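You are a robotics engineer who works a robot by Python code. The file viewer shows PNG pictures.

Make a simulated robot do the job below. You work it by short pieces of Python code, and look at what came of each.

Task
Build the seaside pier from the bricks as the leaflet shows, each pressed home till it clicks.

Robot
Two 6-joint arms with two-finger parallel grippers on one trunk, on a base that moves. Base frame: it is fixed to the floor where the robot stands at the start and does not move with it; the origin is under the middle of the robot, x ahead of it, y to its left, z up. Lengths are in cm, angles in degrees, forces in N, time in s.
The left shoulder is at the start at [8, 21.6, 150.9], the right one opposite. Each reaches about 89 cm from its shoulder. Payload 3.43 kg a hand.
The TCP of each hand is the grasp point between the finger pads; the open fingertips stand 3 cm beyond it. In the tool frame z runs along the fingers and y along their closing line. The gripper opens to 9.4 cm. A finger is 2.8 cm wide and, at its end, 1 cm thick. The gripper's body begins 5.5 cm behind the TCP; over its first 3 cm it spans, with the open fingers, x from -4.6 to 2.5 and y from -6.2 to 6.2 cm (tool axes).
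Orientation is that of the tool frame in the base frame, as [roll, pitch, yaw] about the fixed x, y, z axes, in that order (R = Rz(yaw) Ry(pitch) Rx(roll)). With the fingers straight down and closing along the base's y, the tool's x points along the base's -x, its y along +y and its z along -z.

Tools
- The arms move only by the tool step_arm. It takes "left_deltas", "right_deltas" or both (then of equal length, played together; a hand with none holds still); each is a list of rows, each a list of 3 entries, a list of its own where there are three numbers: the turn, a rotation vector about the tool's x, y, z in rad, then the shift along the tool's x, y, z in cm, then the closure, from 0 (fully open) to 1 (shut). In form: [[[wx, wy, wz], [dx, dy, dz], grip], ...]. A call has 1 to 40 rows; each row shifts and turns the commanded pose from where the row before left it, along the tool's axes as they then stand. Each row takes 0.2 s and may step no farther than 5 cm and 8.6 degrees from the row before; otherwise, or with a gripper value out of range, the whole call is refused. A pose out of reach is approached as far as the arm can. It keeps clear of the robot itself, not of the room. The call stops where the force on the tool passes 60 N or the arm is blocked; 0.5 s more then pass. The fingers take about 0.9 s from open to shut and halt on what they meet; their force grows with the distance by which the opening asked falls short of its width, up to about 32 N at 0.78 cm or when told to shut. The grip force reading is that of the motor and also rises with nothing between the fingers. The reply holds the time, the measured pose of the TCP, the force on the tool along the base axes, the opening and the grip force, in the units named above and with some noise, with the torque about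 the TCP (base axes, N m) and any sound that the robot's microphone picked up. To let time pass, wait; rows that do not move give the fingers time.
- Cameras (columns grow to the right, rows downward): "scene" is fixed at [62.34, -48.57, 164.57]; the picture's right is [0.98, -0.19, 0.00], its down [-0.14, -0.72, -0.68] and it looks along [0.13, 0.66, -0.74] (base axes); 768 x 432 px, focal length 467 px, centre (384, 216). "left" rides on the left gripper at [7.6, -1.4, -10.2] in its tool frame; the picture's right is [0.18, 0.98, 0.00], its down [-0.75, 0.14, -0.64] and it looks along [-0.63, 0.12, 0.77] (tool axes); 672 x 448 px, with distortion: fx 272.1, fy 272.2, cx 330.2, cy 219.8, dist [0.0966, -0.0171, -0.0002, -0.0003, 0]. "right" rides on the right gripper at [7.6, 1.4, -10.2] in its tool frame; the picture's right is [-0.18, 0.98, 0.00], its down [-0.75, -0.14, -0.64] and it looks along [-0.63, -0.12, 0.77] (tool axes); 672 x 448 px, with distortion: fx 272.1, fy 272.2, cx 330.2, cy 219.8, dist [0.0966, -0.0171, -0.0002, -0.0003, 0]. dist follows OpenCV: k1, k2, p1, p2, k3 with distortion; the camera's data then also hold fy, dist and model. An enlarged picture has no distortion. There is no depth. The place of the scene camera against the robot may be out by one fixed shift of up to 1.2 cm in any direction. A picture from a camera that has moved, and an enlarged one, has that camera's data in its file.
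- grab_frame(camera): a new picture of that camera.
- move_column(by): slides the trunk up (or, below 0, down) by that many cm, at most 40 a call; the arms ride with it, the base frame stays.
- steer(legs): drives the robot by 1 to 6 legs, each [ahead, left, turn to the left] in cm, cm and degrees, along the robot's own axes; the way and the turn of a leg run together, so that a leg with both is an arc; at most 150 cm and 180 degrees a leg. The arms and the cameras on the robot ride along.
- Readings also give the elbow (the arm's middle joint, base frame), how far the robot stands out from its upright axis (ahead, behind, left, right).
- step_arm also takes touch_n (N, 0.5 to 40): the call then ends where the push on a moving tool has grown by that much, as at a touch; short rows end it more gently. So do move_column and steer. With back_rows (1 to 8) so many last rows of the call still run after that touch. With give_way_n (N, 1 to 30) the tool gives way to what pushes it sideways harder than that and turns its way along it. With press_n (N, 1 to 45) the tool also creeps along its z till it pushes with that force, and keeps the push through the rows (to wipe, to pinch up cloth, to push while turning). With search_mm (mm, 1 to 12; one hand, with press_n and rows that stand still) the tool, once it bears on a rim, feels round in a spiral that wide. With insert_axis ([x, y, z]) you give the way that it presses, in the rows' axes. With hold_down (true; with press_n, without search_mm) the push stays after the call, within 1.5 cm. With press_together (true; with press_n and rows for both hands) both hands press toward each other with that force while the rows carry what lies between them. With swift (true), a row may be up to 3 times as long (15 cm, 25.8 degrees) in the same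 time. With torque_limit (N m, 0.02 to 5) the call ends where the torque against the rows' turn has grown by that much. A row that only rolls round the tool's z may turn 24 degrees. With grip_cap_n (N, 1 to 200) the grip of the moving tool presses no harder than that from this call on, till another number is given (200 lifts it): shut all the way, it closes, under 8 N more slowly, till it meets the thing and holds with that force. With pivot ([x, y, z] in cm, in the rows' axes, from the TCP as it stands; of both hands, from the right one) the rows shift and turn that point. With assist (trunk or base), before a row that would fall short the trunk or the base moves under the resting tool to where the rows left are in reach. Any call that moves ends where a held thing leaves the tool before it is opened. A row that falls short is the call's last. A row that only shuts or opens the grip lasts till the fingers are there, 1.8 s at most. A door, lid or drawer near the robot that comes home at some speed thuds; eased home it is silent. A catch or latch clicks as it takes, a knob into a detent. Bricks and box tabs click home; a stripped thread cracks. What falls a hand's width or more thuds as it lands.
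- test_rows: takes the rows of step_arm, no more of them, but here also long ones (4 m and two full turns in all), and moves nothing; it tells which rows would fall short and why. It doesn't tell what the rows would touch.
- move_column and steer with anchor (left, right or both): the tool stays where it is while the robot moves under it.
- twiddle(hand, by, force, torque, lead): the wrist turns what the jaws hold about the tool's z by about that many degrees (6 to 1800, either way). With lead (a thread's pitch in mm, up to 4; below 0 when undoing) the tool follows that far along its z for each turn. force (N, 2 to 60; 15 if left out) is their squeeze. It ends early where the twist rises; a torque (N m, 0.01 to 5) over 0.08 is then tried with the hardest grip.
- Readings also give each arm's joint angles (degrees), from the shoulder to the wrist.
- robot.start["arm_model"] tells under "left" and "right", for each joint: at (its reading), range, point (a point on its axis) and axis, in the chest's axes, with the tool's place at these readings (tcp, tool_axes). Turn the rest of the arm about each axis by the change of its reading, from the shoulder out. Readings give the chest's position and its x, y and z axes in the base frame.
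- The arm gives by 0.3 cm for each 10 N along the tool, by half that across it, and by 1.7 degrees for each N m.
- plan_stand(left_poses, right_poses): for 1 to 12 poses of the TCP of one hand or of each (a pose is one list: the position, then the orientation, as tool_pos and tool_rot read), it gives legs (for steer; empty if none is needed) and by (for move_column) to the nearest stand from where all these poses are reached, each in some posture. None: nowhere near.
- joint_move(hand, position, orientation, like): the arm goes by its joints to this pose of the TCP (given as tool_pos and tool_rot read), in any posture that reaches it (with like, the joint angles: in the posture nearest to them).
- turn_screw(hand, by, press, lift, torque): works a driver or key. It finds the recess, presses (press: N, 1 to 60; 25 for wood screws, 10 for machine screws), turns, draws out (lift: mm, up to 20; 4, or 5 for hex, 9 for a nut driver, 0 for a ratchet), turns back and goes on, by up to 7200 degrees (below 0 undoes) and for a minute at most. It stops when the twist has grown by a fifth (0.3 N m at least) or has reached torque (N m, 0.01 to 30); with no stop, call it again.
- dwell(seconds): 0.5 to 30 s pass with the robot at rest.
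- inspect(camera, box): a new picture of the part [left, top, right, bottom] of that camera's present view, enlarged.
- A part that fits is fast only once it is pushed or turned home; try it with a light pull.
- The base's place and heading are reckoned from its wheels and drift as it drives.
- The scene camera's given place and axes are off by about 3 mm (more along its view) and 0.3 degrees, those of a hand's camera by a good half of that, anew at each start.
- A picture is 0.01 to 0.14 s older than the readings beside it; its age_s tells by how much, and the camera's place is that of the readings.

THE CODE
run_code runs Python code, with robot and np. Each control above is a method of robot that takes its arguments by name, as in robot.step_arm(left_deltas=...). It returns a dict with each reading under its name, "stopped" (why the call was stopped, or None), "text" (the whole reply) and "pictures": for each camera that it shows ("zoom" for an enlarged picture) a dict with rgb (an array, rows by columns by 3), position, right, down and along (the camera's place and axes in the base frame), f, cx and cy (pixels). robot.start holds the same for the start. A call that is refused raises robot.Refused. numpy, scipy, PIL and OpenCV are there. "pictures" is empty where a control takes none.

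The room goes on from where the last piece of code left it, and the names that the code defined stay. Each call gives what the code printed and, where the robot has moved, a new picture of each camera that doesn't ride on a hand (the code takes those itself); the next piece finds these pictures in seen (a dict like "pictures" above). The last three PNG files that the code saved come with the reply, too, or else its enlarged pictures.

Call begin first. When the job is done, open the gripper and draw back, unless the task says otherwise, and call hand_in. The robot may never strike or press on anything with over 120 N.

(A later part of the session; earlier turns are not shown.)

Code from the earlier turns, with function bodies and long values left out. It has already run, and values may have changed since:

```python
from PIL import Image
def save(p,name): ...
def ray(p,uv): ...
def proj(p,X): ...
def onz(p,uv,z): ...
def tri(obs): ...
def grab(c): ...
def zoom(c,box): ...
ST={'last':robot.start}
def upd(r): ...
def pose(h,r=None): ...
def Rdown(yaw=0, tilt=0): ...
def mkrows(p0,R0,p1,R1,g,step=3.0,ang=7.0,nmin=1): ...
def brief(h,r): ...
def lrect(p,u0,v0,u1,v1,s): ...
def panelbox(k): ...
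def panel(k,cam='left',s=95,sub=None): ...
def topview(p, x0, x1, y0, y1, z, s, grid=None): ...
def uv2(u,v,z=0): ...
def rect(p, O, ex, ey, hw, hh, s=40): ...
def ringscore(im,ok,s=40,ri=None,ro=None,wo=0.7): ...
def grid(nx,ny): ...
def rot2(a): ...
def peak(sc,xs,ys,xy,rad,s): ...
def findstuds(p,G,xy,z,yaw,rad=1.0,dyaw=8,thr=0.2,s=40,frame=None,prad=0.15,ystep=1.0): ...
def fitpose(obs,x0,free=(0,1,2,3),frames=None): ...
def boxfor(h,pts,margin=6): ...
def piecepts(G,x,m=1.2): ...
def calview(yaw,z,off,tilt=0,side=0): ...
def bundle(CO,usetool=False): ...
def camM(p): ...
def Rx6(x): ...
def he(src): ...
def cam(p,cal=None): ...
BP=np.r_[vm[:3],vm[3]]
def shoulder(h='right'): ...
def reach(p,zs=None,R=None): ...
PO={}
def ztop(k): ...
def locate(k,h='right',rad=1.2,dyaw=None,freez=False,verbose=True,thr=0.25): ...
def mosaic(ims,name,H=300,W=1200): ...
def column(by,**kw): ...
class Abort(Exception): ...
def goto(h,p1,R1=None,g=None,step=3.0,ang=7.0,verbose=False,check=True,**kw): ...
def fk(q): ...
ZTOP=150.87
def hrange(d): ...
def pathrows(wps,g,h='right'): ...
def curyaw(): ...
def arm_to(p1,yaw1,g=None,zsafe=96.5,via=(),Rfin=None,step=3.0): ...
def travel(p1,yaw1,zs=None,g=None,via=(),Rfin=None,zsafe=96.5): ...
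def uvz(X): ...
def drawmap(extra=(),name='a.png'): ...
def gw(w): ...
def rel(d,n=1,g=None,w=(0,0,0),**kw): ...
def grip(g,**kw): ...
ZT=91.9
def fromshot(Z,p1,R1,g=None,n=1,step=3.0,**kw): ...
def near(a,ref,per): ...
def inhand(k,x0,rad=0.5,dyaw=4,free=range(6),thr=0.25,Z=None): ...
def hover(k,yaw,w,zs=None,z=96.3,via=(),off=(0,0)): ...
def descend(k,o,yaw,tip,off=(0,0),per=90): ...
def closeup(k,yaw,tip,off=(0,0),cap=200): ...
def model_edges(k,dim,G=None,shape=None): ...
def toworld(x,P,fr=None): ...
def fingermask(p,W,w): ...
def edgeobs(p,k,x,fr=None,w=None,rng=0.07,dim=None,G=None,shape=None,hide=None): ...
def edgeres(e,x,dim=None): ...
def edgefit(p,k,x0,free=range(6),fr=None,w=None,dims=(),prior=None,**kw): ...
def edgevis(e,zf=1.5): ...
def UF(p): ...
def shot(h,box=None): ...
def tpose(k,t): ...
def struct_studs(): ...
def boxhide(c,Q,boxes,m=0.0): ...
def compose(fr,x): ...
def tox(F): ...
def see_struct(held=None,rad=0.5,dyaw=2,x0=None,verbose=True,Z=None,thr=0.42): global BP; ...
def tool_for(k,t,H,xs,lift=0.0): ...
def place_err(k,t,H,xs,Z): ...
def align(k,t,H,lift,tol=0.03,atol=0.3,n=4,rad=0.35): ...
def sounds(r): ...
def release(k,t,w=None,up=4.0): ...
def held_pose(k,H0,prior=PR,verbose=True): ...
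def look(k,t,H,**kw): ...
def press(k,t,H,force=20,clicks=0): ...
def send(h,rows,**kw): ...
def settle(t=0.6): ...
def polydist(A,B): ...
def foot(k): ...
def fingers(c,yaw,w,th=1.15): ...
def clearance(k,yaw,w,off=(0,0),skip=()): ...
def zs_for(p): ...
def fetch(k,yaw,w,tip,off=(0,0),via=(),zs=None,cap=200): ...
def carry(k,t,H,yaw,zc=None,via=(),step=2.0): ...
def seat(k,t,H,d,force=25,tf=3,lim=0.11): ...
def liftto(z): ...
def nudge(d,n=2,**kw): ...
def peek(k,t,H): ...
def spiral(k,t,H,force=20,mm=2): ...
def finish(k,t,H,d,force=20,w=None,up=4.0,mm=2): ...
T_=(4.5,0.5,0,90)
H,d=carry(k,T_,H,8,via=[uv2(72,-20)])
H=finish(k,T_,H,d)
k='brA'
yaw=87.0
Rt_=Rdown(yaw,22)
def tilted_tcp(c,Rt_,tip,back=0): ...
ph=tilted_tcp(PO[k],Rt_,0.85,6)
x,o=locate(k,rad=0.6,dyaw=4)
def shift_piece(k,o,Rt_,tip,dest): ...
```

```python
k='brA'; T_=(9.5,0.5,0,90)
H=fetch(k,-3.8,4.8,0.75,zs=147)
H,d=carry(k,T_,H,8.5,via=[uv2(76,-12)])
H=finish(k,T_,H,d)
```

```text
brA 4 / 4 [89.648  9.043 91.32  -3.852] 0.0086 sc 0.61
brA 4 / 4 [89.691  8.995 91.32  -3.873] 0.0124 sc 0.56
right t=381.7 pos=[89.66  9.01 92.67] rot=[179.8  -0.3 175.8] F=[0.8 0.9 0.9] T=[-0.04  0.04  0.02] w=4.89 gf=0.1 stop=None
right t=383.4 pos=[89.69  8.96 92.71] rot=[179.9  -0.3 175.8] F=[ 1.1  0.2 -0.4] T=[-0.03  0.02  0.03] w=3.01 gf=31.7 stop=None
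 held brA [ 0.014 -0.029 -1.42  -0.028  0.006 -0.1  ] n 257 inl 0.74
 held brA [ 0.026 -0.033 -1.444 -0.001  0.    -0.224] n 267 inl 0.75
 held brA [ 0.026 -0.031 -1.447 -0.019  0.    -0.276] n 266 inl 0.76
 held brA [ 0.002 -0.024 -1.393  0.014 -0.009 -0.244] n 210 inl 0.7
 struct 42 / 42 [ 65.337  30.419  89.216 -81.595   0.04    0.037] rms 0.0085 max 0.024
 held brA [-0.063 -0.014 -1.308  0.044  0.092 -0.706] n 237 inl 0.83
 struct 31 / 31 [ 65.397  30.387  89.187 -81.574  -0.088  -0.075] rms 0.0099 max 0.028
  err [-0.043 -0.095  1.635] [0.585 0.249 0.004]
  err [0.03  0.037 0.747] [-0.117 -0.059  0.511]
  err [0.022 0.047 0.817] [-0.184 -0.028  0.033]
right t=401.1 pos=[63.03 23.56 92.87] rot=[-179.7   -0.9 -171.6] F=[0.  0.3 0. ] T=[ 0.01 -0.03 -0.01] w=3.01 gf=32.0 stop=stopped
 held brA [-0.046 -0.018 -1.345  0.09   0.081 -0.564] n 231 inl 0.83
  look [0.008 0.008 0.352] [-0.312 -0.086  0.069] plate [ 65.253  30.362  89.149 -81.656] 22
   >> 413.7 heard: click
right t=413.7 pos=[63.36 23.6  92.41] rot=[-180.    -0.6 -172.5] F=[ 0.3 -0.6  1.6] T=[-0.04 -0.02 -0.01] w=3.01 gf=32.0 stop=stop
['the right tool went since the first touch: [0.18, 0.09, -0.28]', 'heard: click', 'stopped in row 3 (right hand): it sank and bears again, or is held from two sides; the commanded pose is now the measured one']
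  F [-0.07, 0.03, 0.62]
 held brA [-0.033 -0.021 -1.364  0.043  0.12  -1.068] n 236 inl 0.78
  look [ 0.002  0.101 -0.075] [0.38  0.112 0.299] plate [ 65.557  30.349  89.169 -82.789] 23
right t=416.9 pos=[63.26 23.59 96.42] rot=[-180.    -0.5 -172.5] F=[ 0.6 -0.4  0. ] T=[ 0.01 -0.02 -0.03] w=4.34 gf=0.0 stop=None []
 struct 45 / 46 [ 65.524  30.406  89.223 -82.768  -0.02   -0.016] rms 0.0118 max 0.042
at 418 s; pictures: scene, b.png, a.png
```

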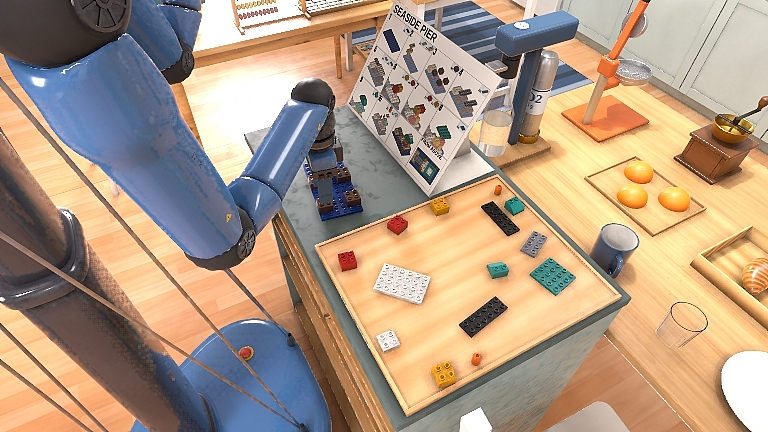

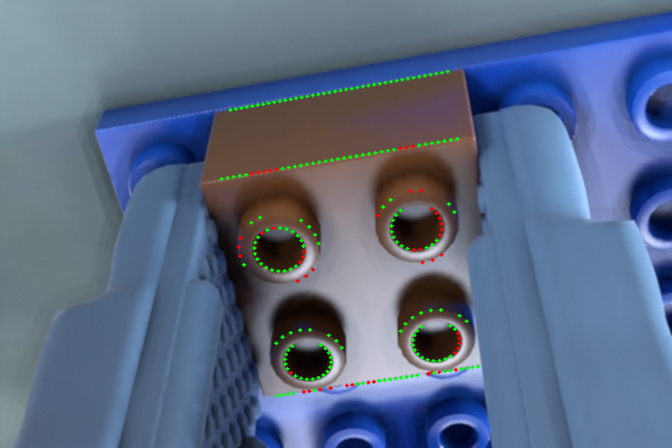

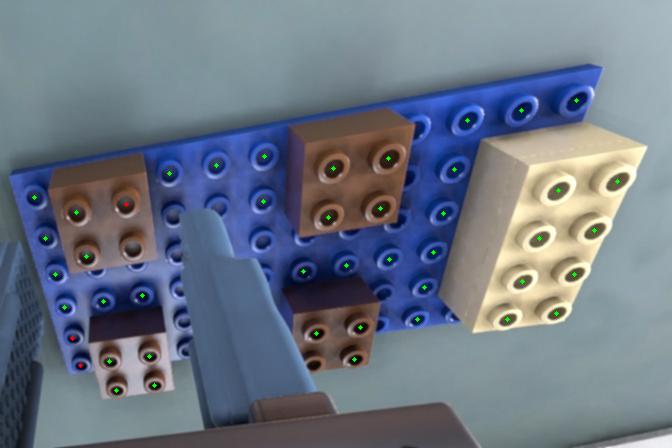

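```python
liftto(99.5)
k='blkB'; T_=(4.5,2.5,3,90)
H=fetch(k,26.4,4.8,0.12,via=[uv2(74,-12,100)],zs=ZTOP)
H,d=carry(k,T_,H,7.2,via=[uv2(76,-14)],step=1.5)
```

```text
blkB 10 / 12 [88.496 -9.668 90.04  26.578] 0.063 sc 0.47
blkB 9 / 12 [88.395 -9.764 90.04  26.493] 0.0476 sc 0.5
right t=427.0 pos=[88.41 -9.88 91.92] rot=[-179.7   -0.1 -153.3] F=[0.9 0.6 0.9] T=[ 0.05  0.   -0.03] w=4.82 gf=0.1 stop=None
right t=428.7 pos=[88.45 -9.87 92.  ] rot=[-179.7    0.  -153.3] F=[-0.9 -0.2 -0.2] T=[-0.01 -0.01  0.01] w=3.07 gf=32.0 stop=None
 held blkB [ 0.024 -0.025 -1.994 -0.098  0.187 -0.568] n 593 inl 0.65
 held blkB [ 0.041 -0.029 -2.024 -0.01   0.439 -0.766] n 633 inl 0.6
 held blkB [ 0.067 -0.025 -2.065  0.389  0.674 -1.075] n 590 inl 0.6
 struct 37 / 37 [ 65.634  30.388  89.167 -82.77    0.076   0.138] rms 0.0079 max 0.031
 held blkB [ 0.011 -0.002 -1.959  0.253  0.958 -0.487] n 602 inl 0.6
 struct 33 / 33 [ 65.629  30.397  89.216 -82.777   0.075   0.179] rms 0.0068 max 0.028
  err [-0.089 -0.059  1.666] [-0.568  0.53  -0.118]
  err [0.043 0.024 0.783] [ 0.357  0.11  -0.125]
at 443 s; pictures: scene, a.png, b.png
```

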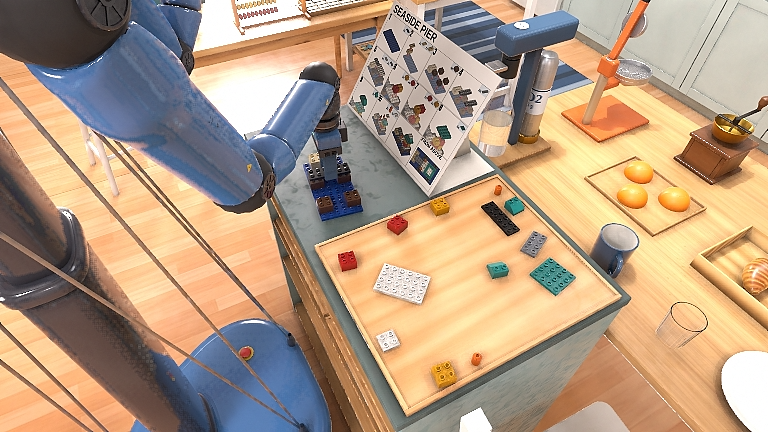

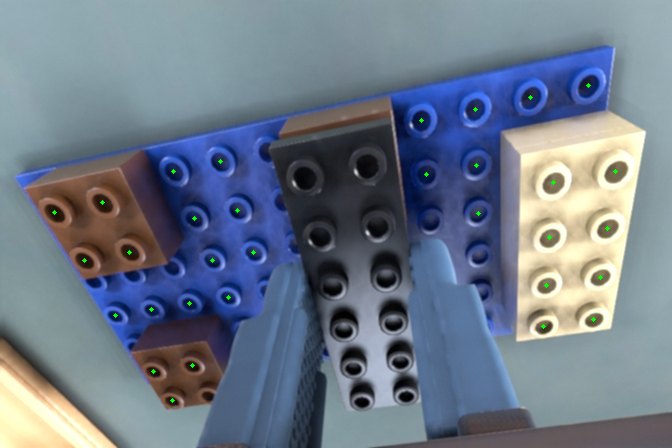

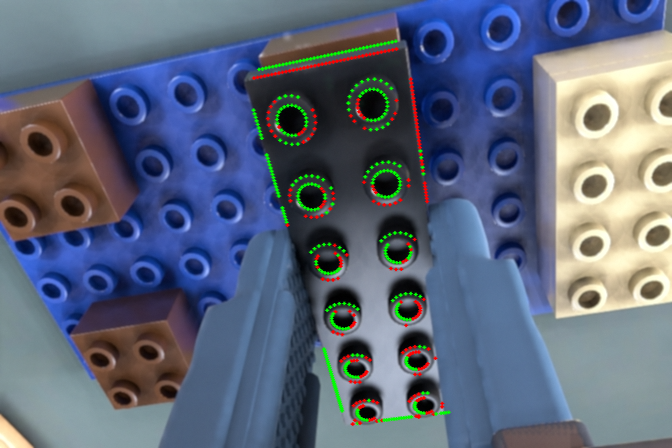

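```python
_held=held_pose
def held_pose(k,H0,prior=None,verbose=True):
    H0=np.array(H0,float); H0[4]=0.05; H0[3]=near(0,H0[3],90)-0.03
    return _held(k,H0,prior=prior if prior is not None and prior[4]<0.31 else (1,1,0.2,0.03,0.02,0.3),verbose=verbose)
H,e=held_pose(k,H)
xs,os_,d,w=align(k,T_,H,0.7,tol=0.045,atol=0.4,n=3)
L=d[2]+0.05
r=rel([0,0,-L],n=int(L/0.05),touch_n=3); print(brief('right',r)[:130]); settle(0.5)
H,e,os_,d,w_=look(k,T_,H); Image.fromarray(edgevis(e,1.3)).save('b.png')
```

```text
held blkB [ 0.022 -0.027 -1.983 -0.279  0.051 -0.478] n 571 inl 0.6
 struct 31 / 31 [ 65.667  30.398  89.217 -82.784   0.071   0.153] rms 0.0069 max 0.02
  err [0.084 0.036 0.754] [ 0.317 -0.775 -0.658]
  err [-0.007 -0.013  0.668] [-0.013 -0.175 -0.259]
right t=447.7 pos=[65.4  31.8  93.99] rot=[-179.7   -0.5 -172.7] F=[ 0.6 -0.1  1.1] T=[ 0.02 -0.05 -0.04] w=3.07 gf=31.6 stop=stop
 held blkB [ 0.017 -0.024 -1.973 -0.34   0.051 -0.425] n 556 inl 0.57
  look [0.021 0.037 0.296] [-0.005 -0.201 -0.421] plate [ 65.547  30.335  89.136 -82.635] 32
at 448 s; pictures: scene, b.png
```

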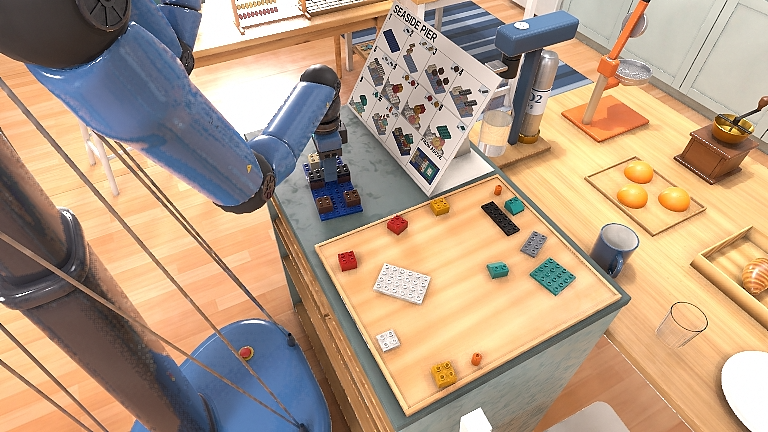

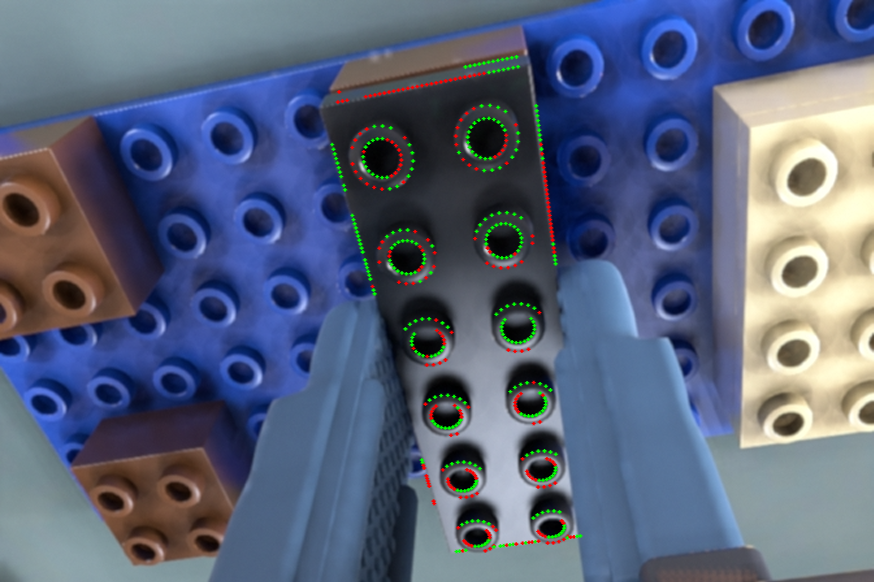

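```python
H,d,w,c=spiral(k,T_,H,32,2); print(c)
```

```text
right t=465.3 pos=[65.27 32.18 93.74] rot=[-179.7   -0.7 -172.6] F=[-1.3 -2.1  6.4] T=[ 0.   -0.03 -0.07] w=3.07 gf=31.4 stop=None
['the right tool went since the first touch: [-0.14, 0.16, -0.11]']
  F [-0.4, -2.01, 7.71]
 held blkB [-0.025 -0.009 -1.901 -0.235  0.052 -0.251] n 571 inl 0.57
  look [ 0.011 -0.001  0.217] [-0.293 -0.295 -0.264] plate [ 65.457  30.605  89.101 -82.642] 32
0
at 466 s; pictures: scene, b.png
```

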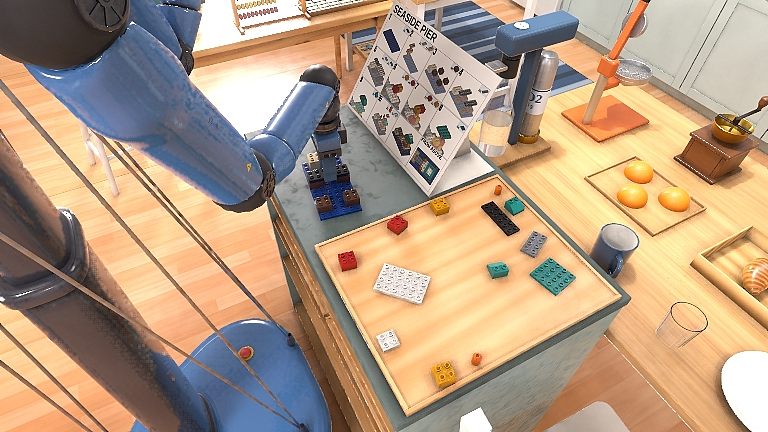

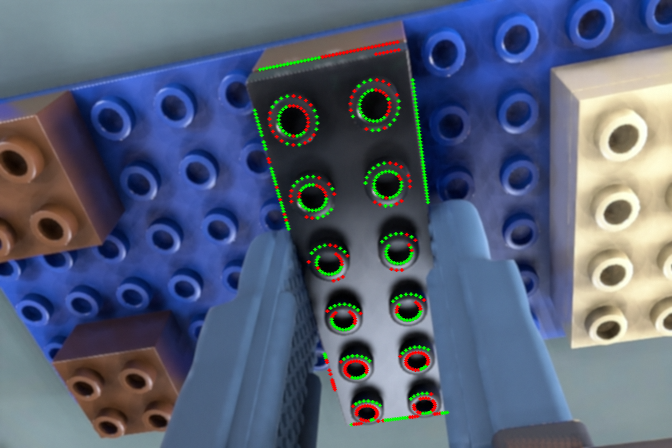

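```python
H,d,w,c=press(k,T_,H,26)
```

```text
>> 471.3 heard: click
right t=471.3 pos=[65.41 32.41 93.57] rot=[-179.8   -0.4 -172.4] F=[0.3 0.6 2.6] T=[ 0.03 -0.23  0.02] w=3.07 gf=31.9 stop=stopped in row 25 (right ha ['heard: click']
  F [0.49, 0.2, 2.39]
 held blkB [ 0.027 -0.006 -1.986 -0.024  0.051 -0.504] n 596 inl 0.53
  look [ 0.005  0.055 -0.089] [ 0.314 -0.176  0.004] plate [ 65.415  30.66   89.076 -82.428] 32
  clicks 1
at 472 s; pictures: scene, b.png
```

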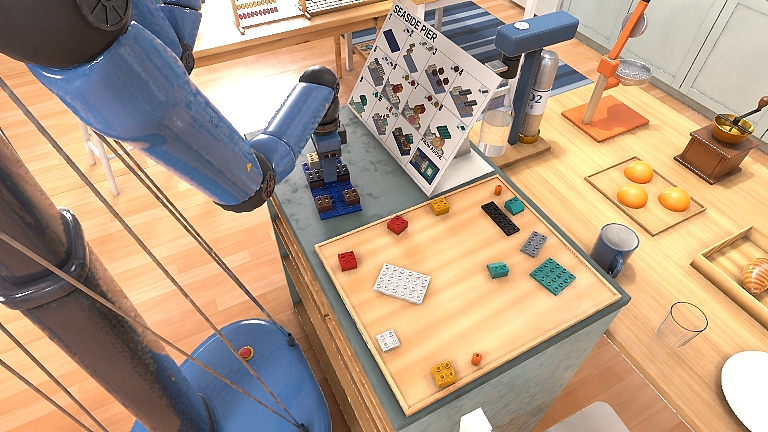

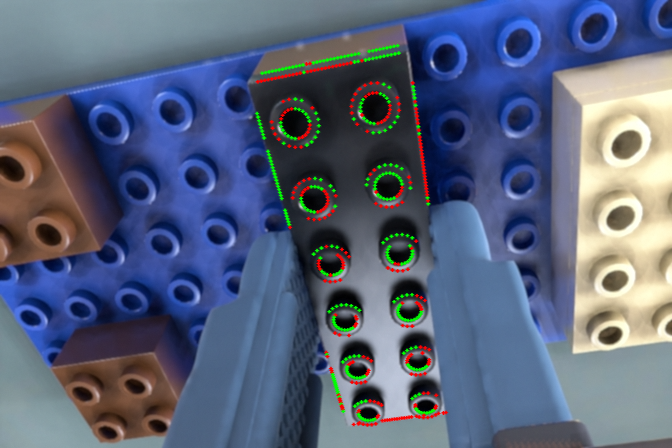

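```python
H,d,w,c=press(k,T_,H,34)
release(k,T_); settle(0.6); xs,os_=see_struct(); Image.fromarray(os_['vis']).save('a.png')
for off in (2.4,2.8,3.2):
    print(off,clearance('blkA',-73.5,4.3,off=(off,0)))
print(clearance('slA',110.3,4.4),clearance('slA',20.3,4.4))
```

```text
right t=477.5 pos=[65.43 32.63 93.7 ] rot=[-179.7   -0.5 -172.4] F=[1.  1.2 3.6] T=[ 0.03 -0.06  0.02] w=3.07 gf=31.5 stop=stopped in row 26 (right ha []
  F [-0.55, 0.19, 3.33]
 held blkB [ 0.026 -0.008 -1.985 -0.024  0.051 -0.678] n 601 inl 0.52
  look [ 0.006  0.058 -0.094] [ 0.313 -0.274 -0.003] plate [ 65.532  30.872  89.135 -82.499] 33
  clicks 0
right t=481.5 pos=[65.49 32.36 97.53] rot=[-179.7   -0.7 -172.4] F=[-0.2  0.6 -0.4] T=[0.   0.04 0.01] w=4.39 gf=0.0 stop=None []
 struct 35 / 43 [ 65.534  30.81   89.144 -82.439  -0.041   0.119] rms 0.0088 max 0.026
2.4 [(0.29, 'slA'), (2.57, 'grey')]
2.8 [(0.69, 'slA'), (2.21, 'grey')]
3.2 [(1.09, 'slA'), (1.85, 'grey')]
[(-0.65, 'rim'), (-0.34, 'blkA')] [(1.18, 'rim'), (1.31, 'orA')]
at 482 s; pictures: scene, b.png, a.png
```

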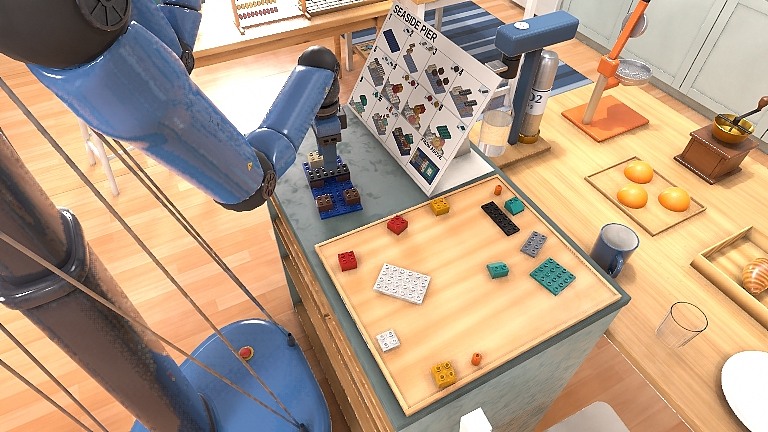

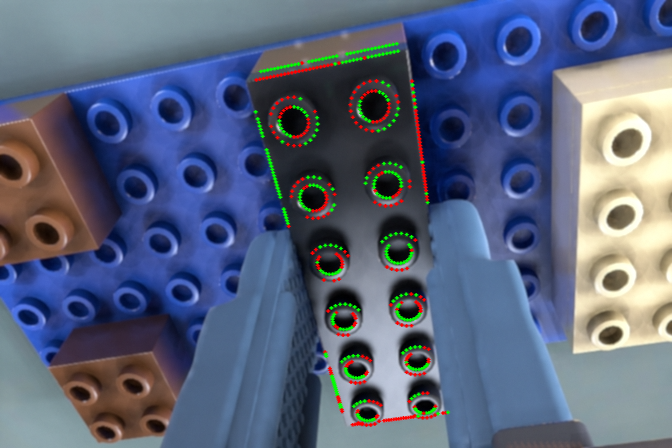

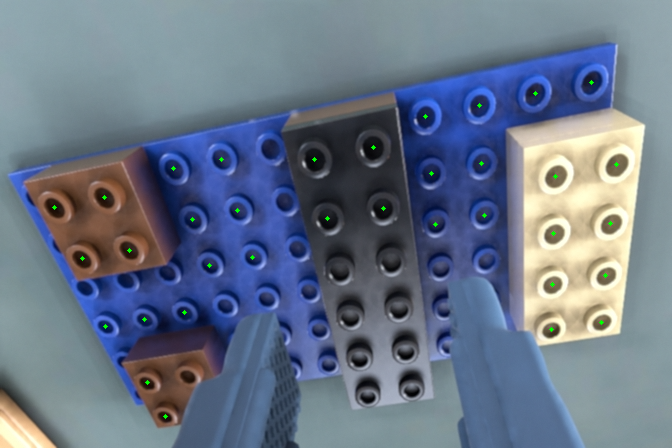

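```python
liftto(100.5)
k='blkA'
travel(uv2(82,-18,101),106.5,g=gw(4.4),via=[uv2(74,-8,101)])
H=fetch(k,106.5,4.4,0.12,off=(-2.9,0))
p,R=pose('right'); 
def setdown(k,H,dest,yaw,tip):
    c=np.array(dest[:2])-rot2(yaw)@H[:2]
    arm_to([c[0],c[1],ZT+tip+3.0],yaw,step=1.5,zsafe=94); arm_to([c[0],c[1],ZT+tip+0.6],yaw,step=1.0,zsafe=90)
    r=rel([0,0,-1.1],n=16,touch_n=2.5); print(brief('right',r)[:130])
    grip(gw(ST['last']['right_width']+1.7)); settle(0.5); rel([0,0,3.2],n=5)
    PO[k][:2]=dest[:2]; PO[k][3]=yaw+H[3]
setdown(k,H,uv2(93,-20),106.5,0.12)
save(shot('right'),'a.png')
print(clearance(k,106.5,4.8))
```

```text
blkA 12 / 12 [100.305  12.543  90.04  106.48 ] 0.009 sc 0.7
blkA 12 / 12 [100.272  12.569  90.04  106.568] 0.016 sc 0.7
right t=495.4 pos=[101.09   9.77  91.93] rot=[-180.     0.2  -73. ] F=[ 1.6 -0.4 -0.2] T=[-0.01 -0.01 -0.03] w=4.39 gf=0.0 stop=None
right t=496.8 pos=[101.     9.88  91.98] rot=[179.9   0.1 -73. ] F=[-0.5 -0.5  0.6] T=[-0.01 -0.01  0.01] w=3.11 gf=32.1 stop=None
 held blkA [ 2.936 -0.009 -2.013  0.291  0.281 -0.569] n 526 inl 0.77
 held blkA [ 2.948 -0.015 -2.031 -0.01   0.051 -0.642] n 523 inl 0.69
right t=504.4 pos=[95.49  7.03 92.06] rot=[179.9   0.1 -73.5] F=[ 0.2 -0.2  0.6] T=[ 0.03 -0.05 -0.02] w=3.11 gf=32.3 stop=stopped
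[(5.8, 'slA'), (6.29, 'grey')]
at 507 s; pictures: scene, b.png, a.png
```

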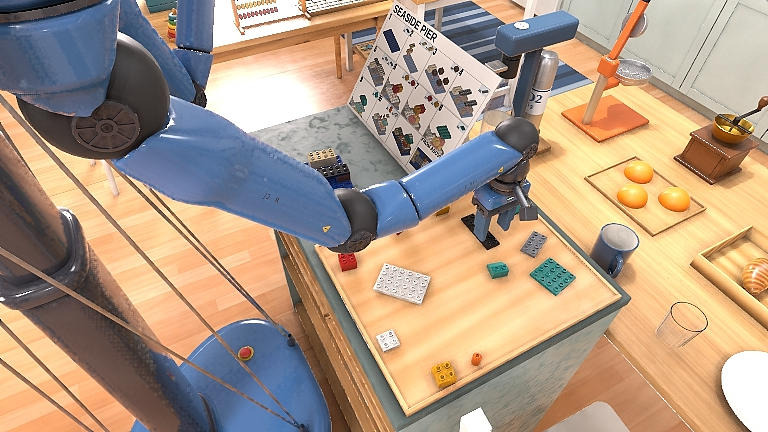

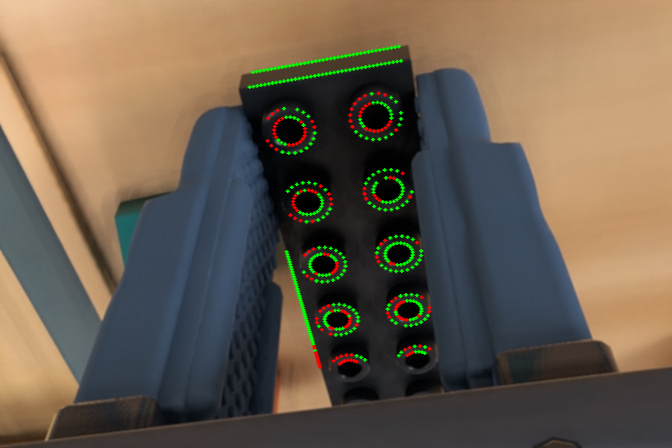

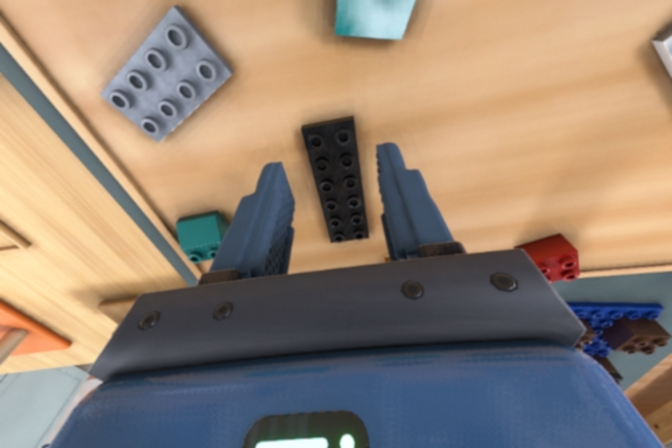

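```python
T_=(9.5,2.5,3,90)
H=fetch(k,106.5,4.8,0.12,zs=shoulder()[2]+1.0)
H,d=carry(k,T_,H,7.5,via=[uv2(78,-14)],step=1.5)
def touchdown(k,t,H,d):
    L=d[2]+0.05
    r=rel([0,0,-L],n=int(L/0.05),touch_n=3); print(brief('right',r)[:130]); settle(0.5)
    H,e,os_,d,w_=look(k,t,H); Image.fromarray(edgevis(e,1)).save('b.png'); return H,d
H,d=touchdown(k,T_,H,d)
```

```text
blkA 12 / 12 [ 94.688   9.823  90.04  106.438] 0.0092 sc 0.71
blkA 12 / 12 [ 94.766   9.839  90.04  106.426] 0.0063 sc 0.72
right t=513.7 pos=[94.57  9.81 92.11] rot=[-179.8   -0.1  -73.5] F=[-0.7  0.4 -0.4] T=[0.05 0.   0.  ] w=4.78 gf=0.1 stop=None
right t=515.4 pos=[94.54  9.86 92.13] rot=[-179.8   -0.1  -73.5] F=[-0.2 -0.1 -1.5] T=[0.01 0.   0.03] w=3.1 gf=32.0 stop=None
 held blkA [ 0.108 -0.017 -2.027  0.255  0.425 -0.671] n 751 inl 0.7
 held blkA [ 0.107 -0.023 -2.017 -0.011  0.052 -0.596] n 763 inl 0.6
 held blkA [ 0.107 -0.021 -2.012 -0.013  0.052 -0.572] n 767 inl 0.58
 held blkA [ 0.119 -0.031 -2.046 -0.027  0.05  -0.816] n 623 inl 0.66
 struct 43 / 43 [ 65.507  30.871  89.086 -82.387   0.007   0.115] rms 0.0075 max 0.024
 held blkA [ 0.111 -0.028 -2.037 -0.048  0.05  -0.784] n 611 inl 0.64
 struct 39 / 39 [ 65.53   30.963  89.178 -82.419   0.05    0.074] rms 0.0075 max 0.023
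  err [-0.047 -0.06   1.617] [-0.068  0.193 -0.326]
  err [-0.006 -0.032  0.755] [-0.226 -0.253  0.186]
right t=533.6 pos=[66.29 24.42 94.  ] rot=[-179.7   -1.  -172.2] F=[0.4 0.2 0.4] T=[-0.03 -0.07 -0.05] w=3.1 gf=32.2 stop=stopped 
 held blkA [ 0.111 -0.033 -2.034 -0.245  0.05  -0.769] n 576 inl 0.63
  look [0.037 0.06  0.264] [-0.214 -0.284  0.042] plate [ 65.532  30.847  89.155 -82.525] 36
at 534 s; pictures: scene, a.png, b.png
```

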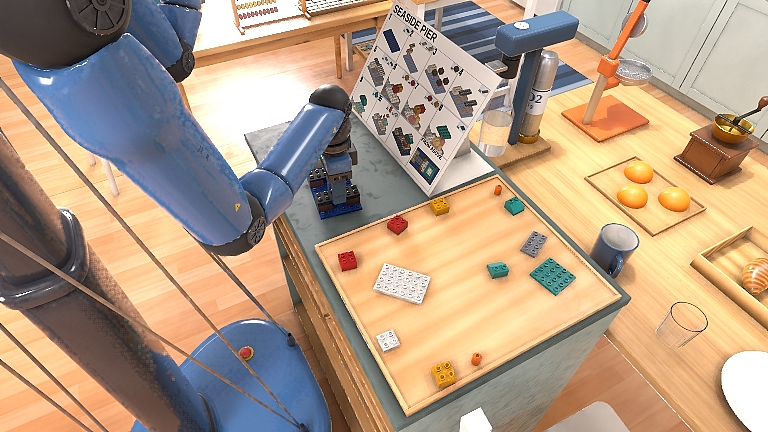

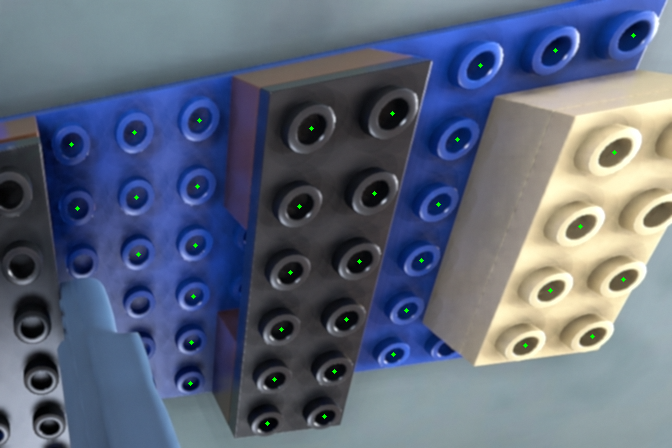

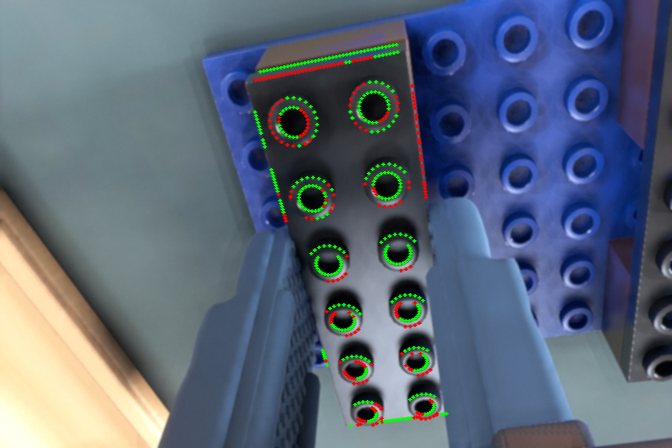

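```python
H,d,w,c=press(k,T_,H,32)
if c:
    H,d,w,c2=press(k,T_,H,32)
    release(k,T_); settle(0.6); xs,os_=see_struct(); Image.fromarray(os_['vis']).save('a.png')
```

```text
>> 541.0 heard: click
right t=541.0 pos=[66.38 24.74 93.7 ] rot=[-179.7   -0.5 -172.3] F=[0.7 0.3 1.8] T=[-0.04 -0.15  0.03] w=3.1 gf=31.6 stop=stopped in row 32 (right han ['heard: click']
  F [0.44, 0.14, 2.48]
 held blkA [ 0.113 -0.024 -2.028 -0.153  0.051 -1.006] n 579 inl 0.61
  look [ 0.008  0.066 -0.124] [ 0.526 -0.164 -0.145] plate [ 65.478  30.911  89.183 -82.256] 34
  clicks 1
right t=546.7 pos=[66.46 24.72 93.57] rot=[-179.9   -0.6 -172.3] F=[1.3 0.9 2.6] T=[-0.08 -0.11  0.01] w=3.1 gf=31.3 stop=stopped in row 23 (right han []
  F [1.0, 0.53, 3.69]
 held blkA [ 0.104 -0.027 -2.012 -0.436  0.05  -0.985] n 585 inl 0.6
  look [ 0.012  0.055 -0.111] [ 0.359 -0.059 -0.42 ] plate [ 65.505  30.921  89.171 -82.396] 34
  clicks 0
right t=550.5 pos=[66.31 24.51 97.54] rot=[-179.9   -1.  -171.9] F=[ 0.2 -0.3  0. ] T=[-0.02 -0.02 -0.03] w=4.37 gf=0.2 stop=None []
 struct 42 / 50 [ 65.472  30.969  89.171 -82.384   0.066  -0.096] rms 0.0094 max 0.029
at 551 s; pictures: scene, b.png, a.png
```

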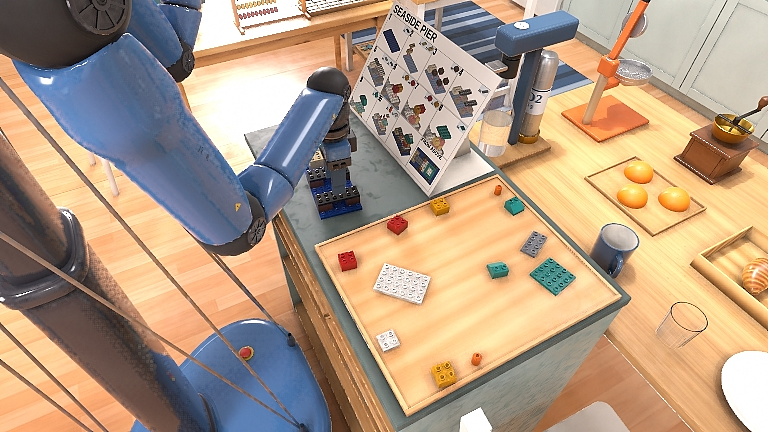

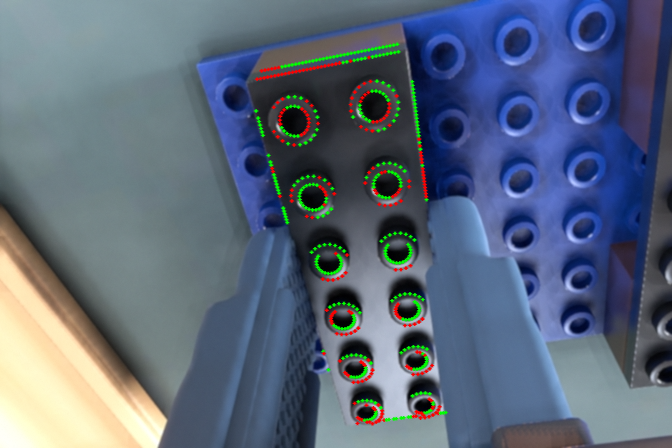

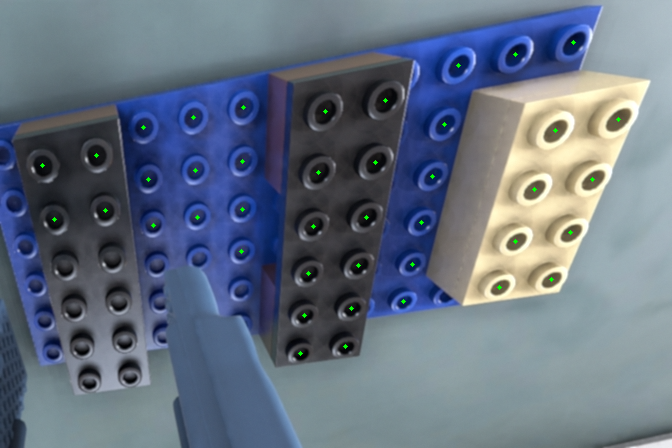

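```python
liftto(100.5)
k='whiteL'; T_=(7.5,2.5,4,0)
H=fetch(k,-31.8,8.2,0.12,off=(0.2,0),zs=ZTOP)
H,d=carry(k,T_,H,-82.4,step=1.5)
H,d=touchdown(k,T_,H,d)
```

```text
whiteL 24 / 24 [ 75.42    0.163  90.04  -31.775] 0.0088 sc 0.7
whiteL 24 / 24 [ 75.455   0.123  90.04  -31.772] 0.0095 sc 0.7
right t=559.4 pos=[75.64 -0.   92.09] rot=[180.   -0.1 148.4] F=[0.2 0.9 0.3] T=[-0.03  0.01  0.01] w=8.17 gf=0.0 stop=None
right t=561.2 pos=[75.64  0.04 92.08] rot=[-179.7    0.2  148.4] F=[-0.9 -0.1 -0.4] T=[0.   0.01 0.02] w=6.27 gf=32.4 stop=None
 held whiteL [-0.243 -0.015 -1.887 -0.104  0.036  0.325] n 1370 inl 0.7
 held whiteL [-0.241 -0.015 -1.888 -0.054  0.05   0.364] n 1323 inl 0.68
 held whiteL [-0.254 -0.013 -1.865 -0.043  0.052  0.263] n 1157 inl 0.75
 struct 8 / 8 [ 65.479  30.948  89.19  -82.374  -0.222  -0.137] rms 0.0047 max 0.012
 held whiteL [-0.258 -0.011 -1.859 -0.047  0.053  0.351] n 1156 inl 0.72
 struct 7 / 7 [ 65.468  30.922  89.187 -82.344  -0.105  -0.169] rms 0.0036 max 0.007
  err [0.073 0.029 1.727] [ 0.059 -0.065  0.12 ]
  err [-0.101  0.032  0.678] [ 0.18  -0.058 -0.344]
  err [ 0.019 -0.001  0.813] [ 0.098 -0.172  0.166]
right t=577.8 pos=[65.86 27.5  94.62] rot=[179.8   0.5  98.1] F=[-0.5  0.   1.5] T=[-0.12  0.03 -0.01] w=6.27 gf=31.8 stop=stopped
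 held whiteL [-0.26  -0.011 -1.854 -0.048  0.052  0.361] n 1161 inl 0.69
  look [-0.    -0.015  0.346] [ 0.147 -0.086 -0.08 ] plate [ 65.413  30.984  89.186 -81.987] 9
at 578 s; pictures: scene, a.png, b.png
```

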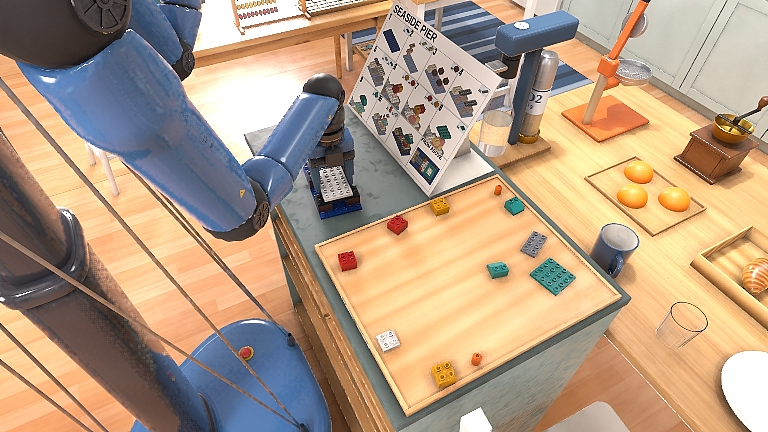

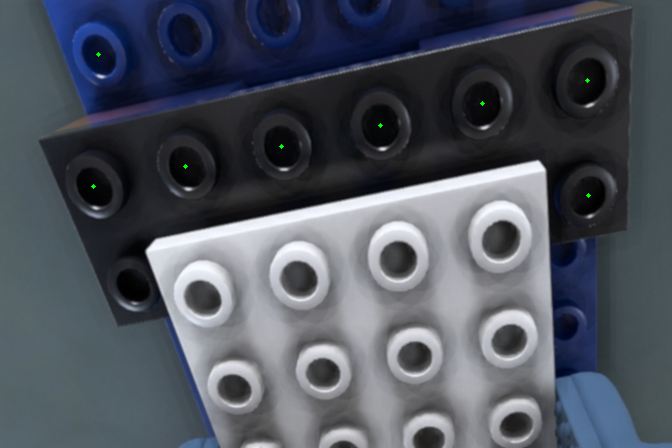

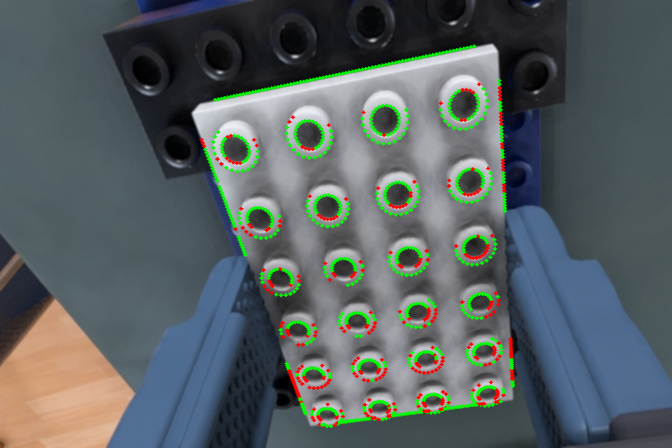

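```python
H,d,w,c=press(k,T_,H,38)
```

```text
right t=585.7 pos=[66.33 27.87 94.41] rot=[-180.     0.2   98. ] F=[1.5 0.7 1.7] T=[ 0.1  -0.03 -0.01] w=6.27 gf=32.2 stop=stopped in row 35 (right ha []
  F [-0.32, -0.17, 2.62]
 held whiteL [-0.276 -0.011 -1.77  -0.083  0.047 -1.286] n 1181 inl 0.64
  look [-0.003 -0.009  0.138] [-0.059 -1.512 -0.144] plate [ 65.705  31.127  89.181 -82.014] 9
  clicks 0
at 586 s; pictures: scene, b.png
```

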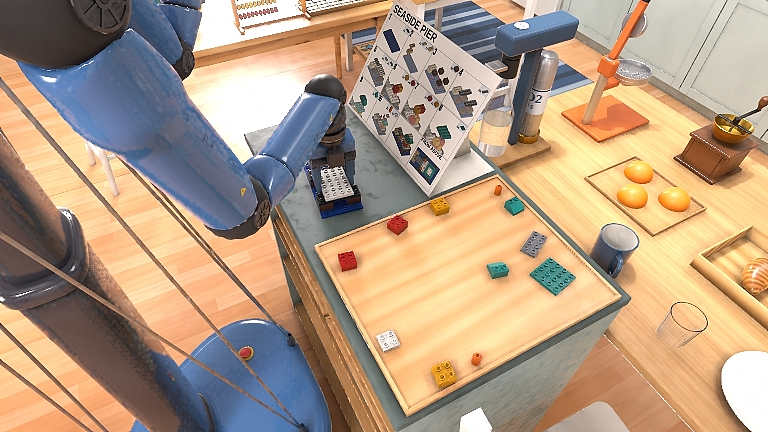

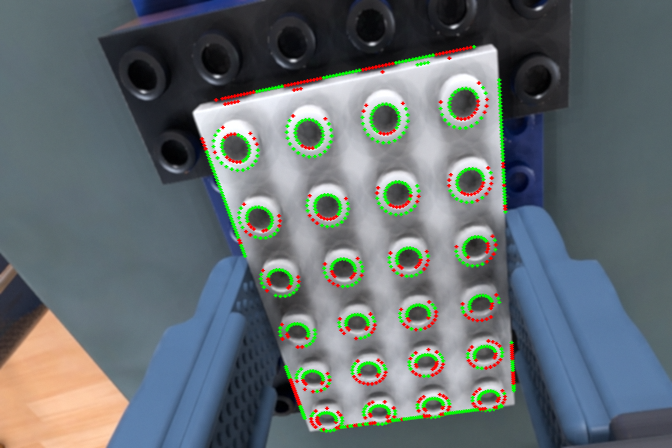

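```python
release(k,T_,up=2.6); 
def toppress(ci,cj,lv,force,yaw=None,w=0.5,hov=0.8):
    """press with the fingertips on the stud tops at level lv (in plates)"""
    yaw=curyaw() if yaw is None else yaw
    if abs(ST['last']['right_width']-w)>0.3: grip(gw(w))
    settle(0.5); xs,os_=see_struct(); yw=near(xs[3],yaw,90)
    c=toworld(xs,np.array([[(ci-5.5)*1.6,(cj-2.5)*1.6,lv*0.64]]))[0]; p,R=os_['p']['tool']
    r=fromshot(os_['p'],np.r_[c[:2],max(p[2],c[2]+3+hov)],Rdown(yw),step=1.0,n=2,touch_n=4)
    if r['stopped']: raise Abort(r['text'])
    p,R=pose('right'); L=p[2]-(c[2]+3)+0.3
    r=rel([0,0,-L],n=max(4,int(L/0.12)),touch_n=3); print('touch',brief('right',r)[:120],'tip-studtop',round(r['right_tool_pos'][2]-3-c[2],2))
    L=0.5+force*0.045
    r=rel([0,0,-L],n=min(40,int(L/0.06)),touch_n=force); print('press',brief('right',r)[:150]); c_=r['text'].count('click')
    r=settle(0.5); c_+=r['text'].count('click')
    rel([0,0,1.8],n=4)
    return c_
c=toppress(9.5,2.5,5,30); print(c)
settle(0.5); save(shot('right',[170,0,470,240]),'a.png')
```

```text
right t=589.2 pos=[66.07 27.61 96.7 ] rot=[-180.     0.2   98. ] F=[ 0.5 -0.1  0.6] T=[ 0.   -0.02  0.01] w=7.57 gf=0.1 stop=None []
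 struct 23 / 23 [ 65.615  31.175  89.195 -82.023  -0.155  -0.034] rms 0.0139 max 0.032
touch right t=595.6 pos=[66.54 24.66 95.49] rot=[179.8  -0.1  98. ] F=[-0.5 -0.3  1.7] T=[-0.03  0.02  0.  ] w=0.61 gf=0.1 sto tip-studtop 0.08
   >> 601.4 heard: click
press right t=601.4 pos=[66.77 24.98 95.26] rot=[179.8  -0.1  98. ] F=[0.7 0.7 3. ] T=[ 0.   -0.06  0.01] w=0.62 gf=0.0 stop=stopped in row 27 (right hand):
1
at 604 s; pictures: scene, a.png
```

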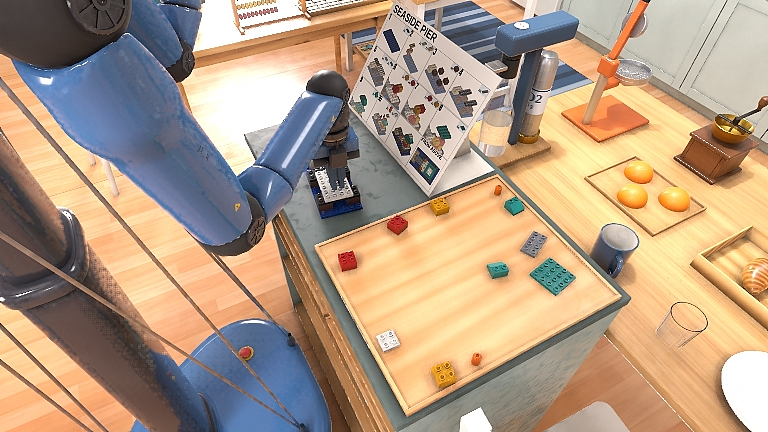

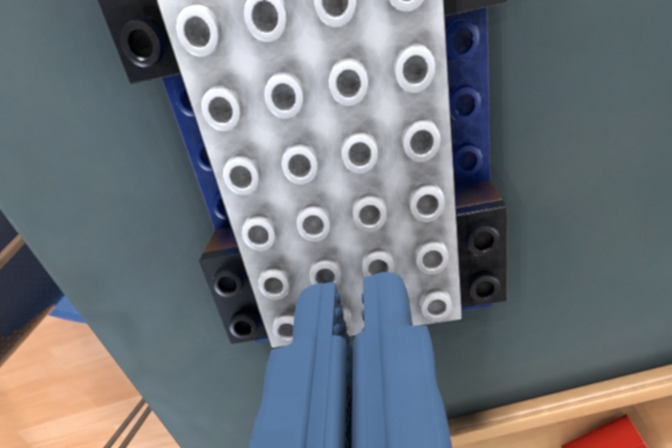

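```python
c=toppress(5.5,2.5,5,26); print('clicks',c)
liftto(100.5)
k='grey'; T_=(2.5,2.5,4,0)
print(clearance(k,41.7,4.4),zs_for(PO[k]))
travel(uv2(80,-16,101),20,g=gw(4.4),via=[uv2(73,-5,101)])
H=fetch(k,41.7,4.4,0.12)
H,d=carry(k,T_,H,97.9,via=[uv2(78,-14)],step=1.5) if False else (H,None)
```

```text
struct 22 / 22 [ 65.667  30.957  89.105 -82.438  -0.315  -0.38 ] rms 0.011 max 0.043
touch right t=610.8 pos=[65.57 31.01 95.36] rot=[180.    0.3  97.9] F=[-0.6 -0.7  0.6] T=[-0.02  0.01  0.04] w=0.59 gf=0.0 sto tip-studtop 0.06
press right t=615.7 pos=[65.62 31.02 95.31] rot=[180.    0.3  97.9] F=[0.6 0.6 2.3] T=[ 0.04 -0.01  0.  ] w=0.6 gf=0.9 stop=stopped in row 22 (right hand): 
clicks 0
[(0.64, 'teal'), (3.02, 'rim')] 137.8299211858186
grey 8 / 8 [104.413   4.342  90.04   41.858] 0.0102 sc 0.65
grey 8 / 8 [104.524   4.198  90.04   41.83 ] 0.0139 sc 0.62
right t=630.7 pos=[104.45   4.19  91.86] rot=[-179.9   -0.1 -138.2] F=[ 0.  -0.6  1.2] T=[ 0.03 -0.01  0.01] w=4.4 gf=0.0 stop=None
right t=632.6 pos=[104.57   4.18  91.94] rot=[ 179.9    0.1 -138.3] F=[ 0.4 -0.2  0.9] T=[-0.03  0.06  0.01] w=3.06 gf=31.6 stop=None
 held grey [-0.01  -0.016 -1.914  0.679  0.009 -0.45 ] n 478 inl 0.88
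 held grey [ 0.002 -0.016 -1.935  0.707  0.05  -0.536] n 464 inl 0.82
at 635 s; pictures: scene, b.png
```

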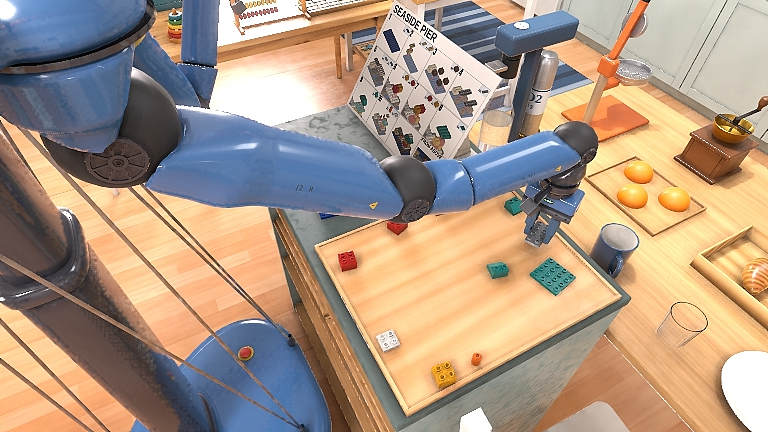

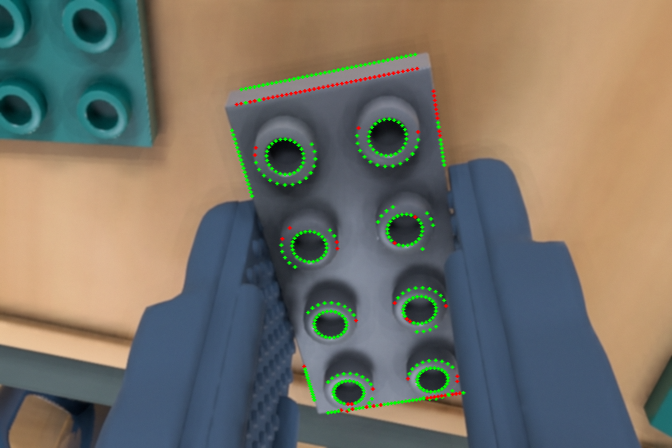

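```python
def held_pose(k,H0,prior=None,verbose=True):
    H0=np.array(H0,float); H0[4]=0.05
    return _held(k,H0,prior=(1,1,0.15,0.5,0.05,0.3),verbose=verbose)
def carry(k,t,H,yaw,zc=None,via=(),step=2.0,lift=0.75,bias=(0,0)):
    t=(t[0]+bias[0]/1.6,t[1]+bias[1]/1.6,t[2],t[3])
    p1,R1=tool_for(k,t,H,np.r_[BP,0,0],2.2); p,R=pose('right')
    zc=max(zc or 0,p1[2]+1,99)
    dz=ZTOP-shoulder()[2]
    if dz>1:
        r=column(dz); settle(0.5); H,e=held_pose(k,H)
    p,R=pose('right'); vs=[np.r_[np.array(v)[:2],max(zc,(p[2]+zc)/2)] for v in via]
    if p[2]<zc-0.5: vs=[np.r_[p[:2]*0.85+p1[:2]*0.15,zc]]+vs
    arm_to(np.r_[p1[:2],zc],yaw,via=vs,step=step); settle(0.8); H,e=held_pose(k,H)
    xs,os_=see_struct((k,H),rad=0.6,dyaw=2)
    p1,R1=tool_for(k,t,H,xs,lift+0.85); r=fromshot(os_['p'],p1,R1,step=0.45,n=2,touch_n=4)
    if r['stopped']: raise Abort(r['text'])
    settle(0.6); H,e=held_pose(k,H)
    xs,os_,d,w=align(k,t,H,lift,tol=0.05,atol=0.5,n=3)
    Image.fromarray(os_['vis']).save('a.png'); Image.fromarray(edgevis(e,1)).save('b.png')
    return H,d
T_=(2.5,2.5,4,180)
H,d=carry(k,T_,H,97.9,via=[uv2(78,-14)],step=1.5,zc=100,lift=0.9,bias=(-0.04,0))
H,d=touchdown(k,T_,H,d)
```

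```text
held grey [ 0.024 -0.025 -1.967  0.601  0.046 -0.454] n 449 inl 0.84
 held grey [-0.025 -0.011 -1.872  0.502  0.052 -0.142] n 516 inl 0.91
 struct 19 / 19 [ 65.554  30.922  89.106 -82.424  -0.269   0.122] rms 0.0061 max 0.024
 held grey [-0.032 -0.009 -1.858  0.441  0.053 -0.098] n 513 inl 0.91
 struct 15 / 15 [ 65.48   30.874  89.228 -82.4    -0.148   0.385] rms 0.0076 max 0.021
  err [ 0.058 -0.029  1.828] [ 0.184 -0.403 -0.292]
  err [-0.054 -0.04   0.861] [-0.455 -0.525  0.078]
  err [0.026 0.049 0.883] [-0.332 -0.073  0.099]
right t=656.1 pos=[64.86 35.74 94.53] rot=[179.6   0.3 -82.8] F=[-0.4 -0.1  1.1] T=[-0.03  0.01 -0.02] w=3.06 gf=31.7 stop=stopped
 held grey [-0.028 -0.009 -1.864  0.379  0.05  -0.089] n 481 inl 0.87
  look [-0.016  0.006  0.326] [-0.327  0.241 -0.012] plate [ 65.51   30.995  89.145 -82.428] 15
at 657 s; pictures: scene, a.png, b.png
```

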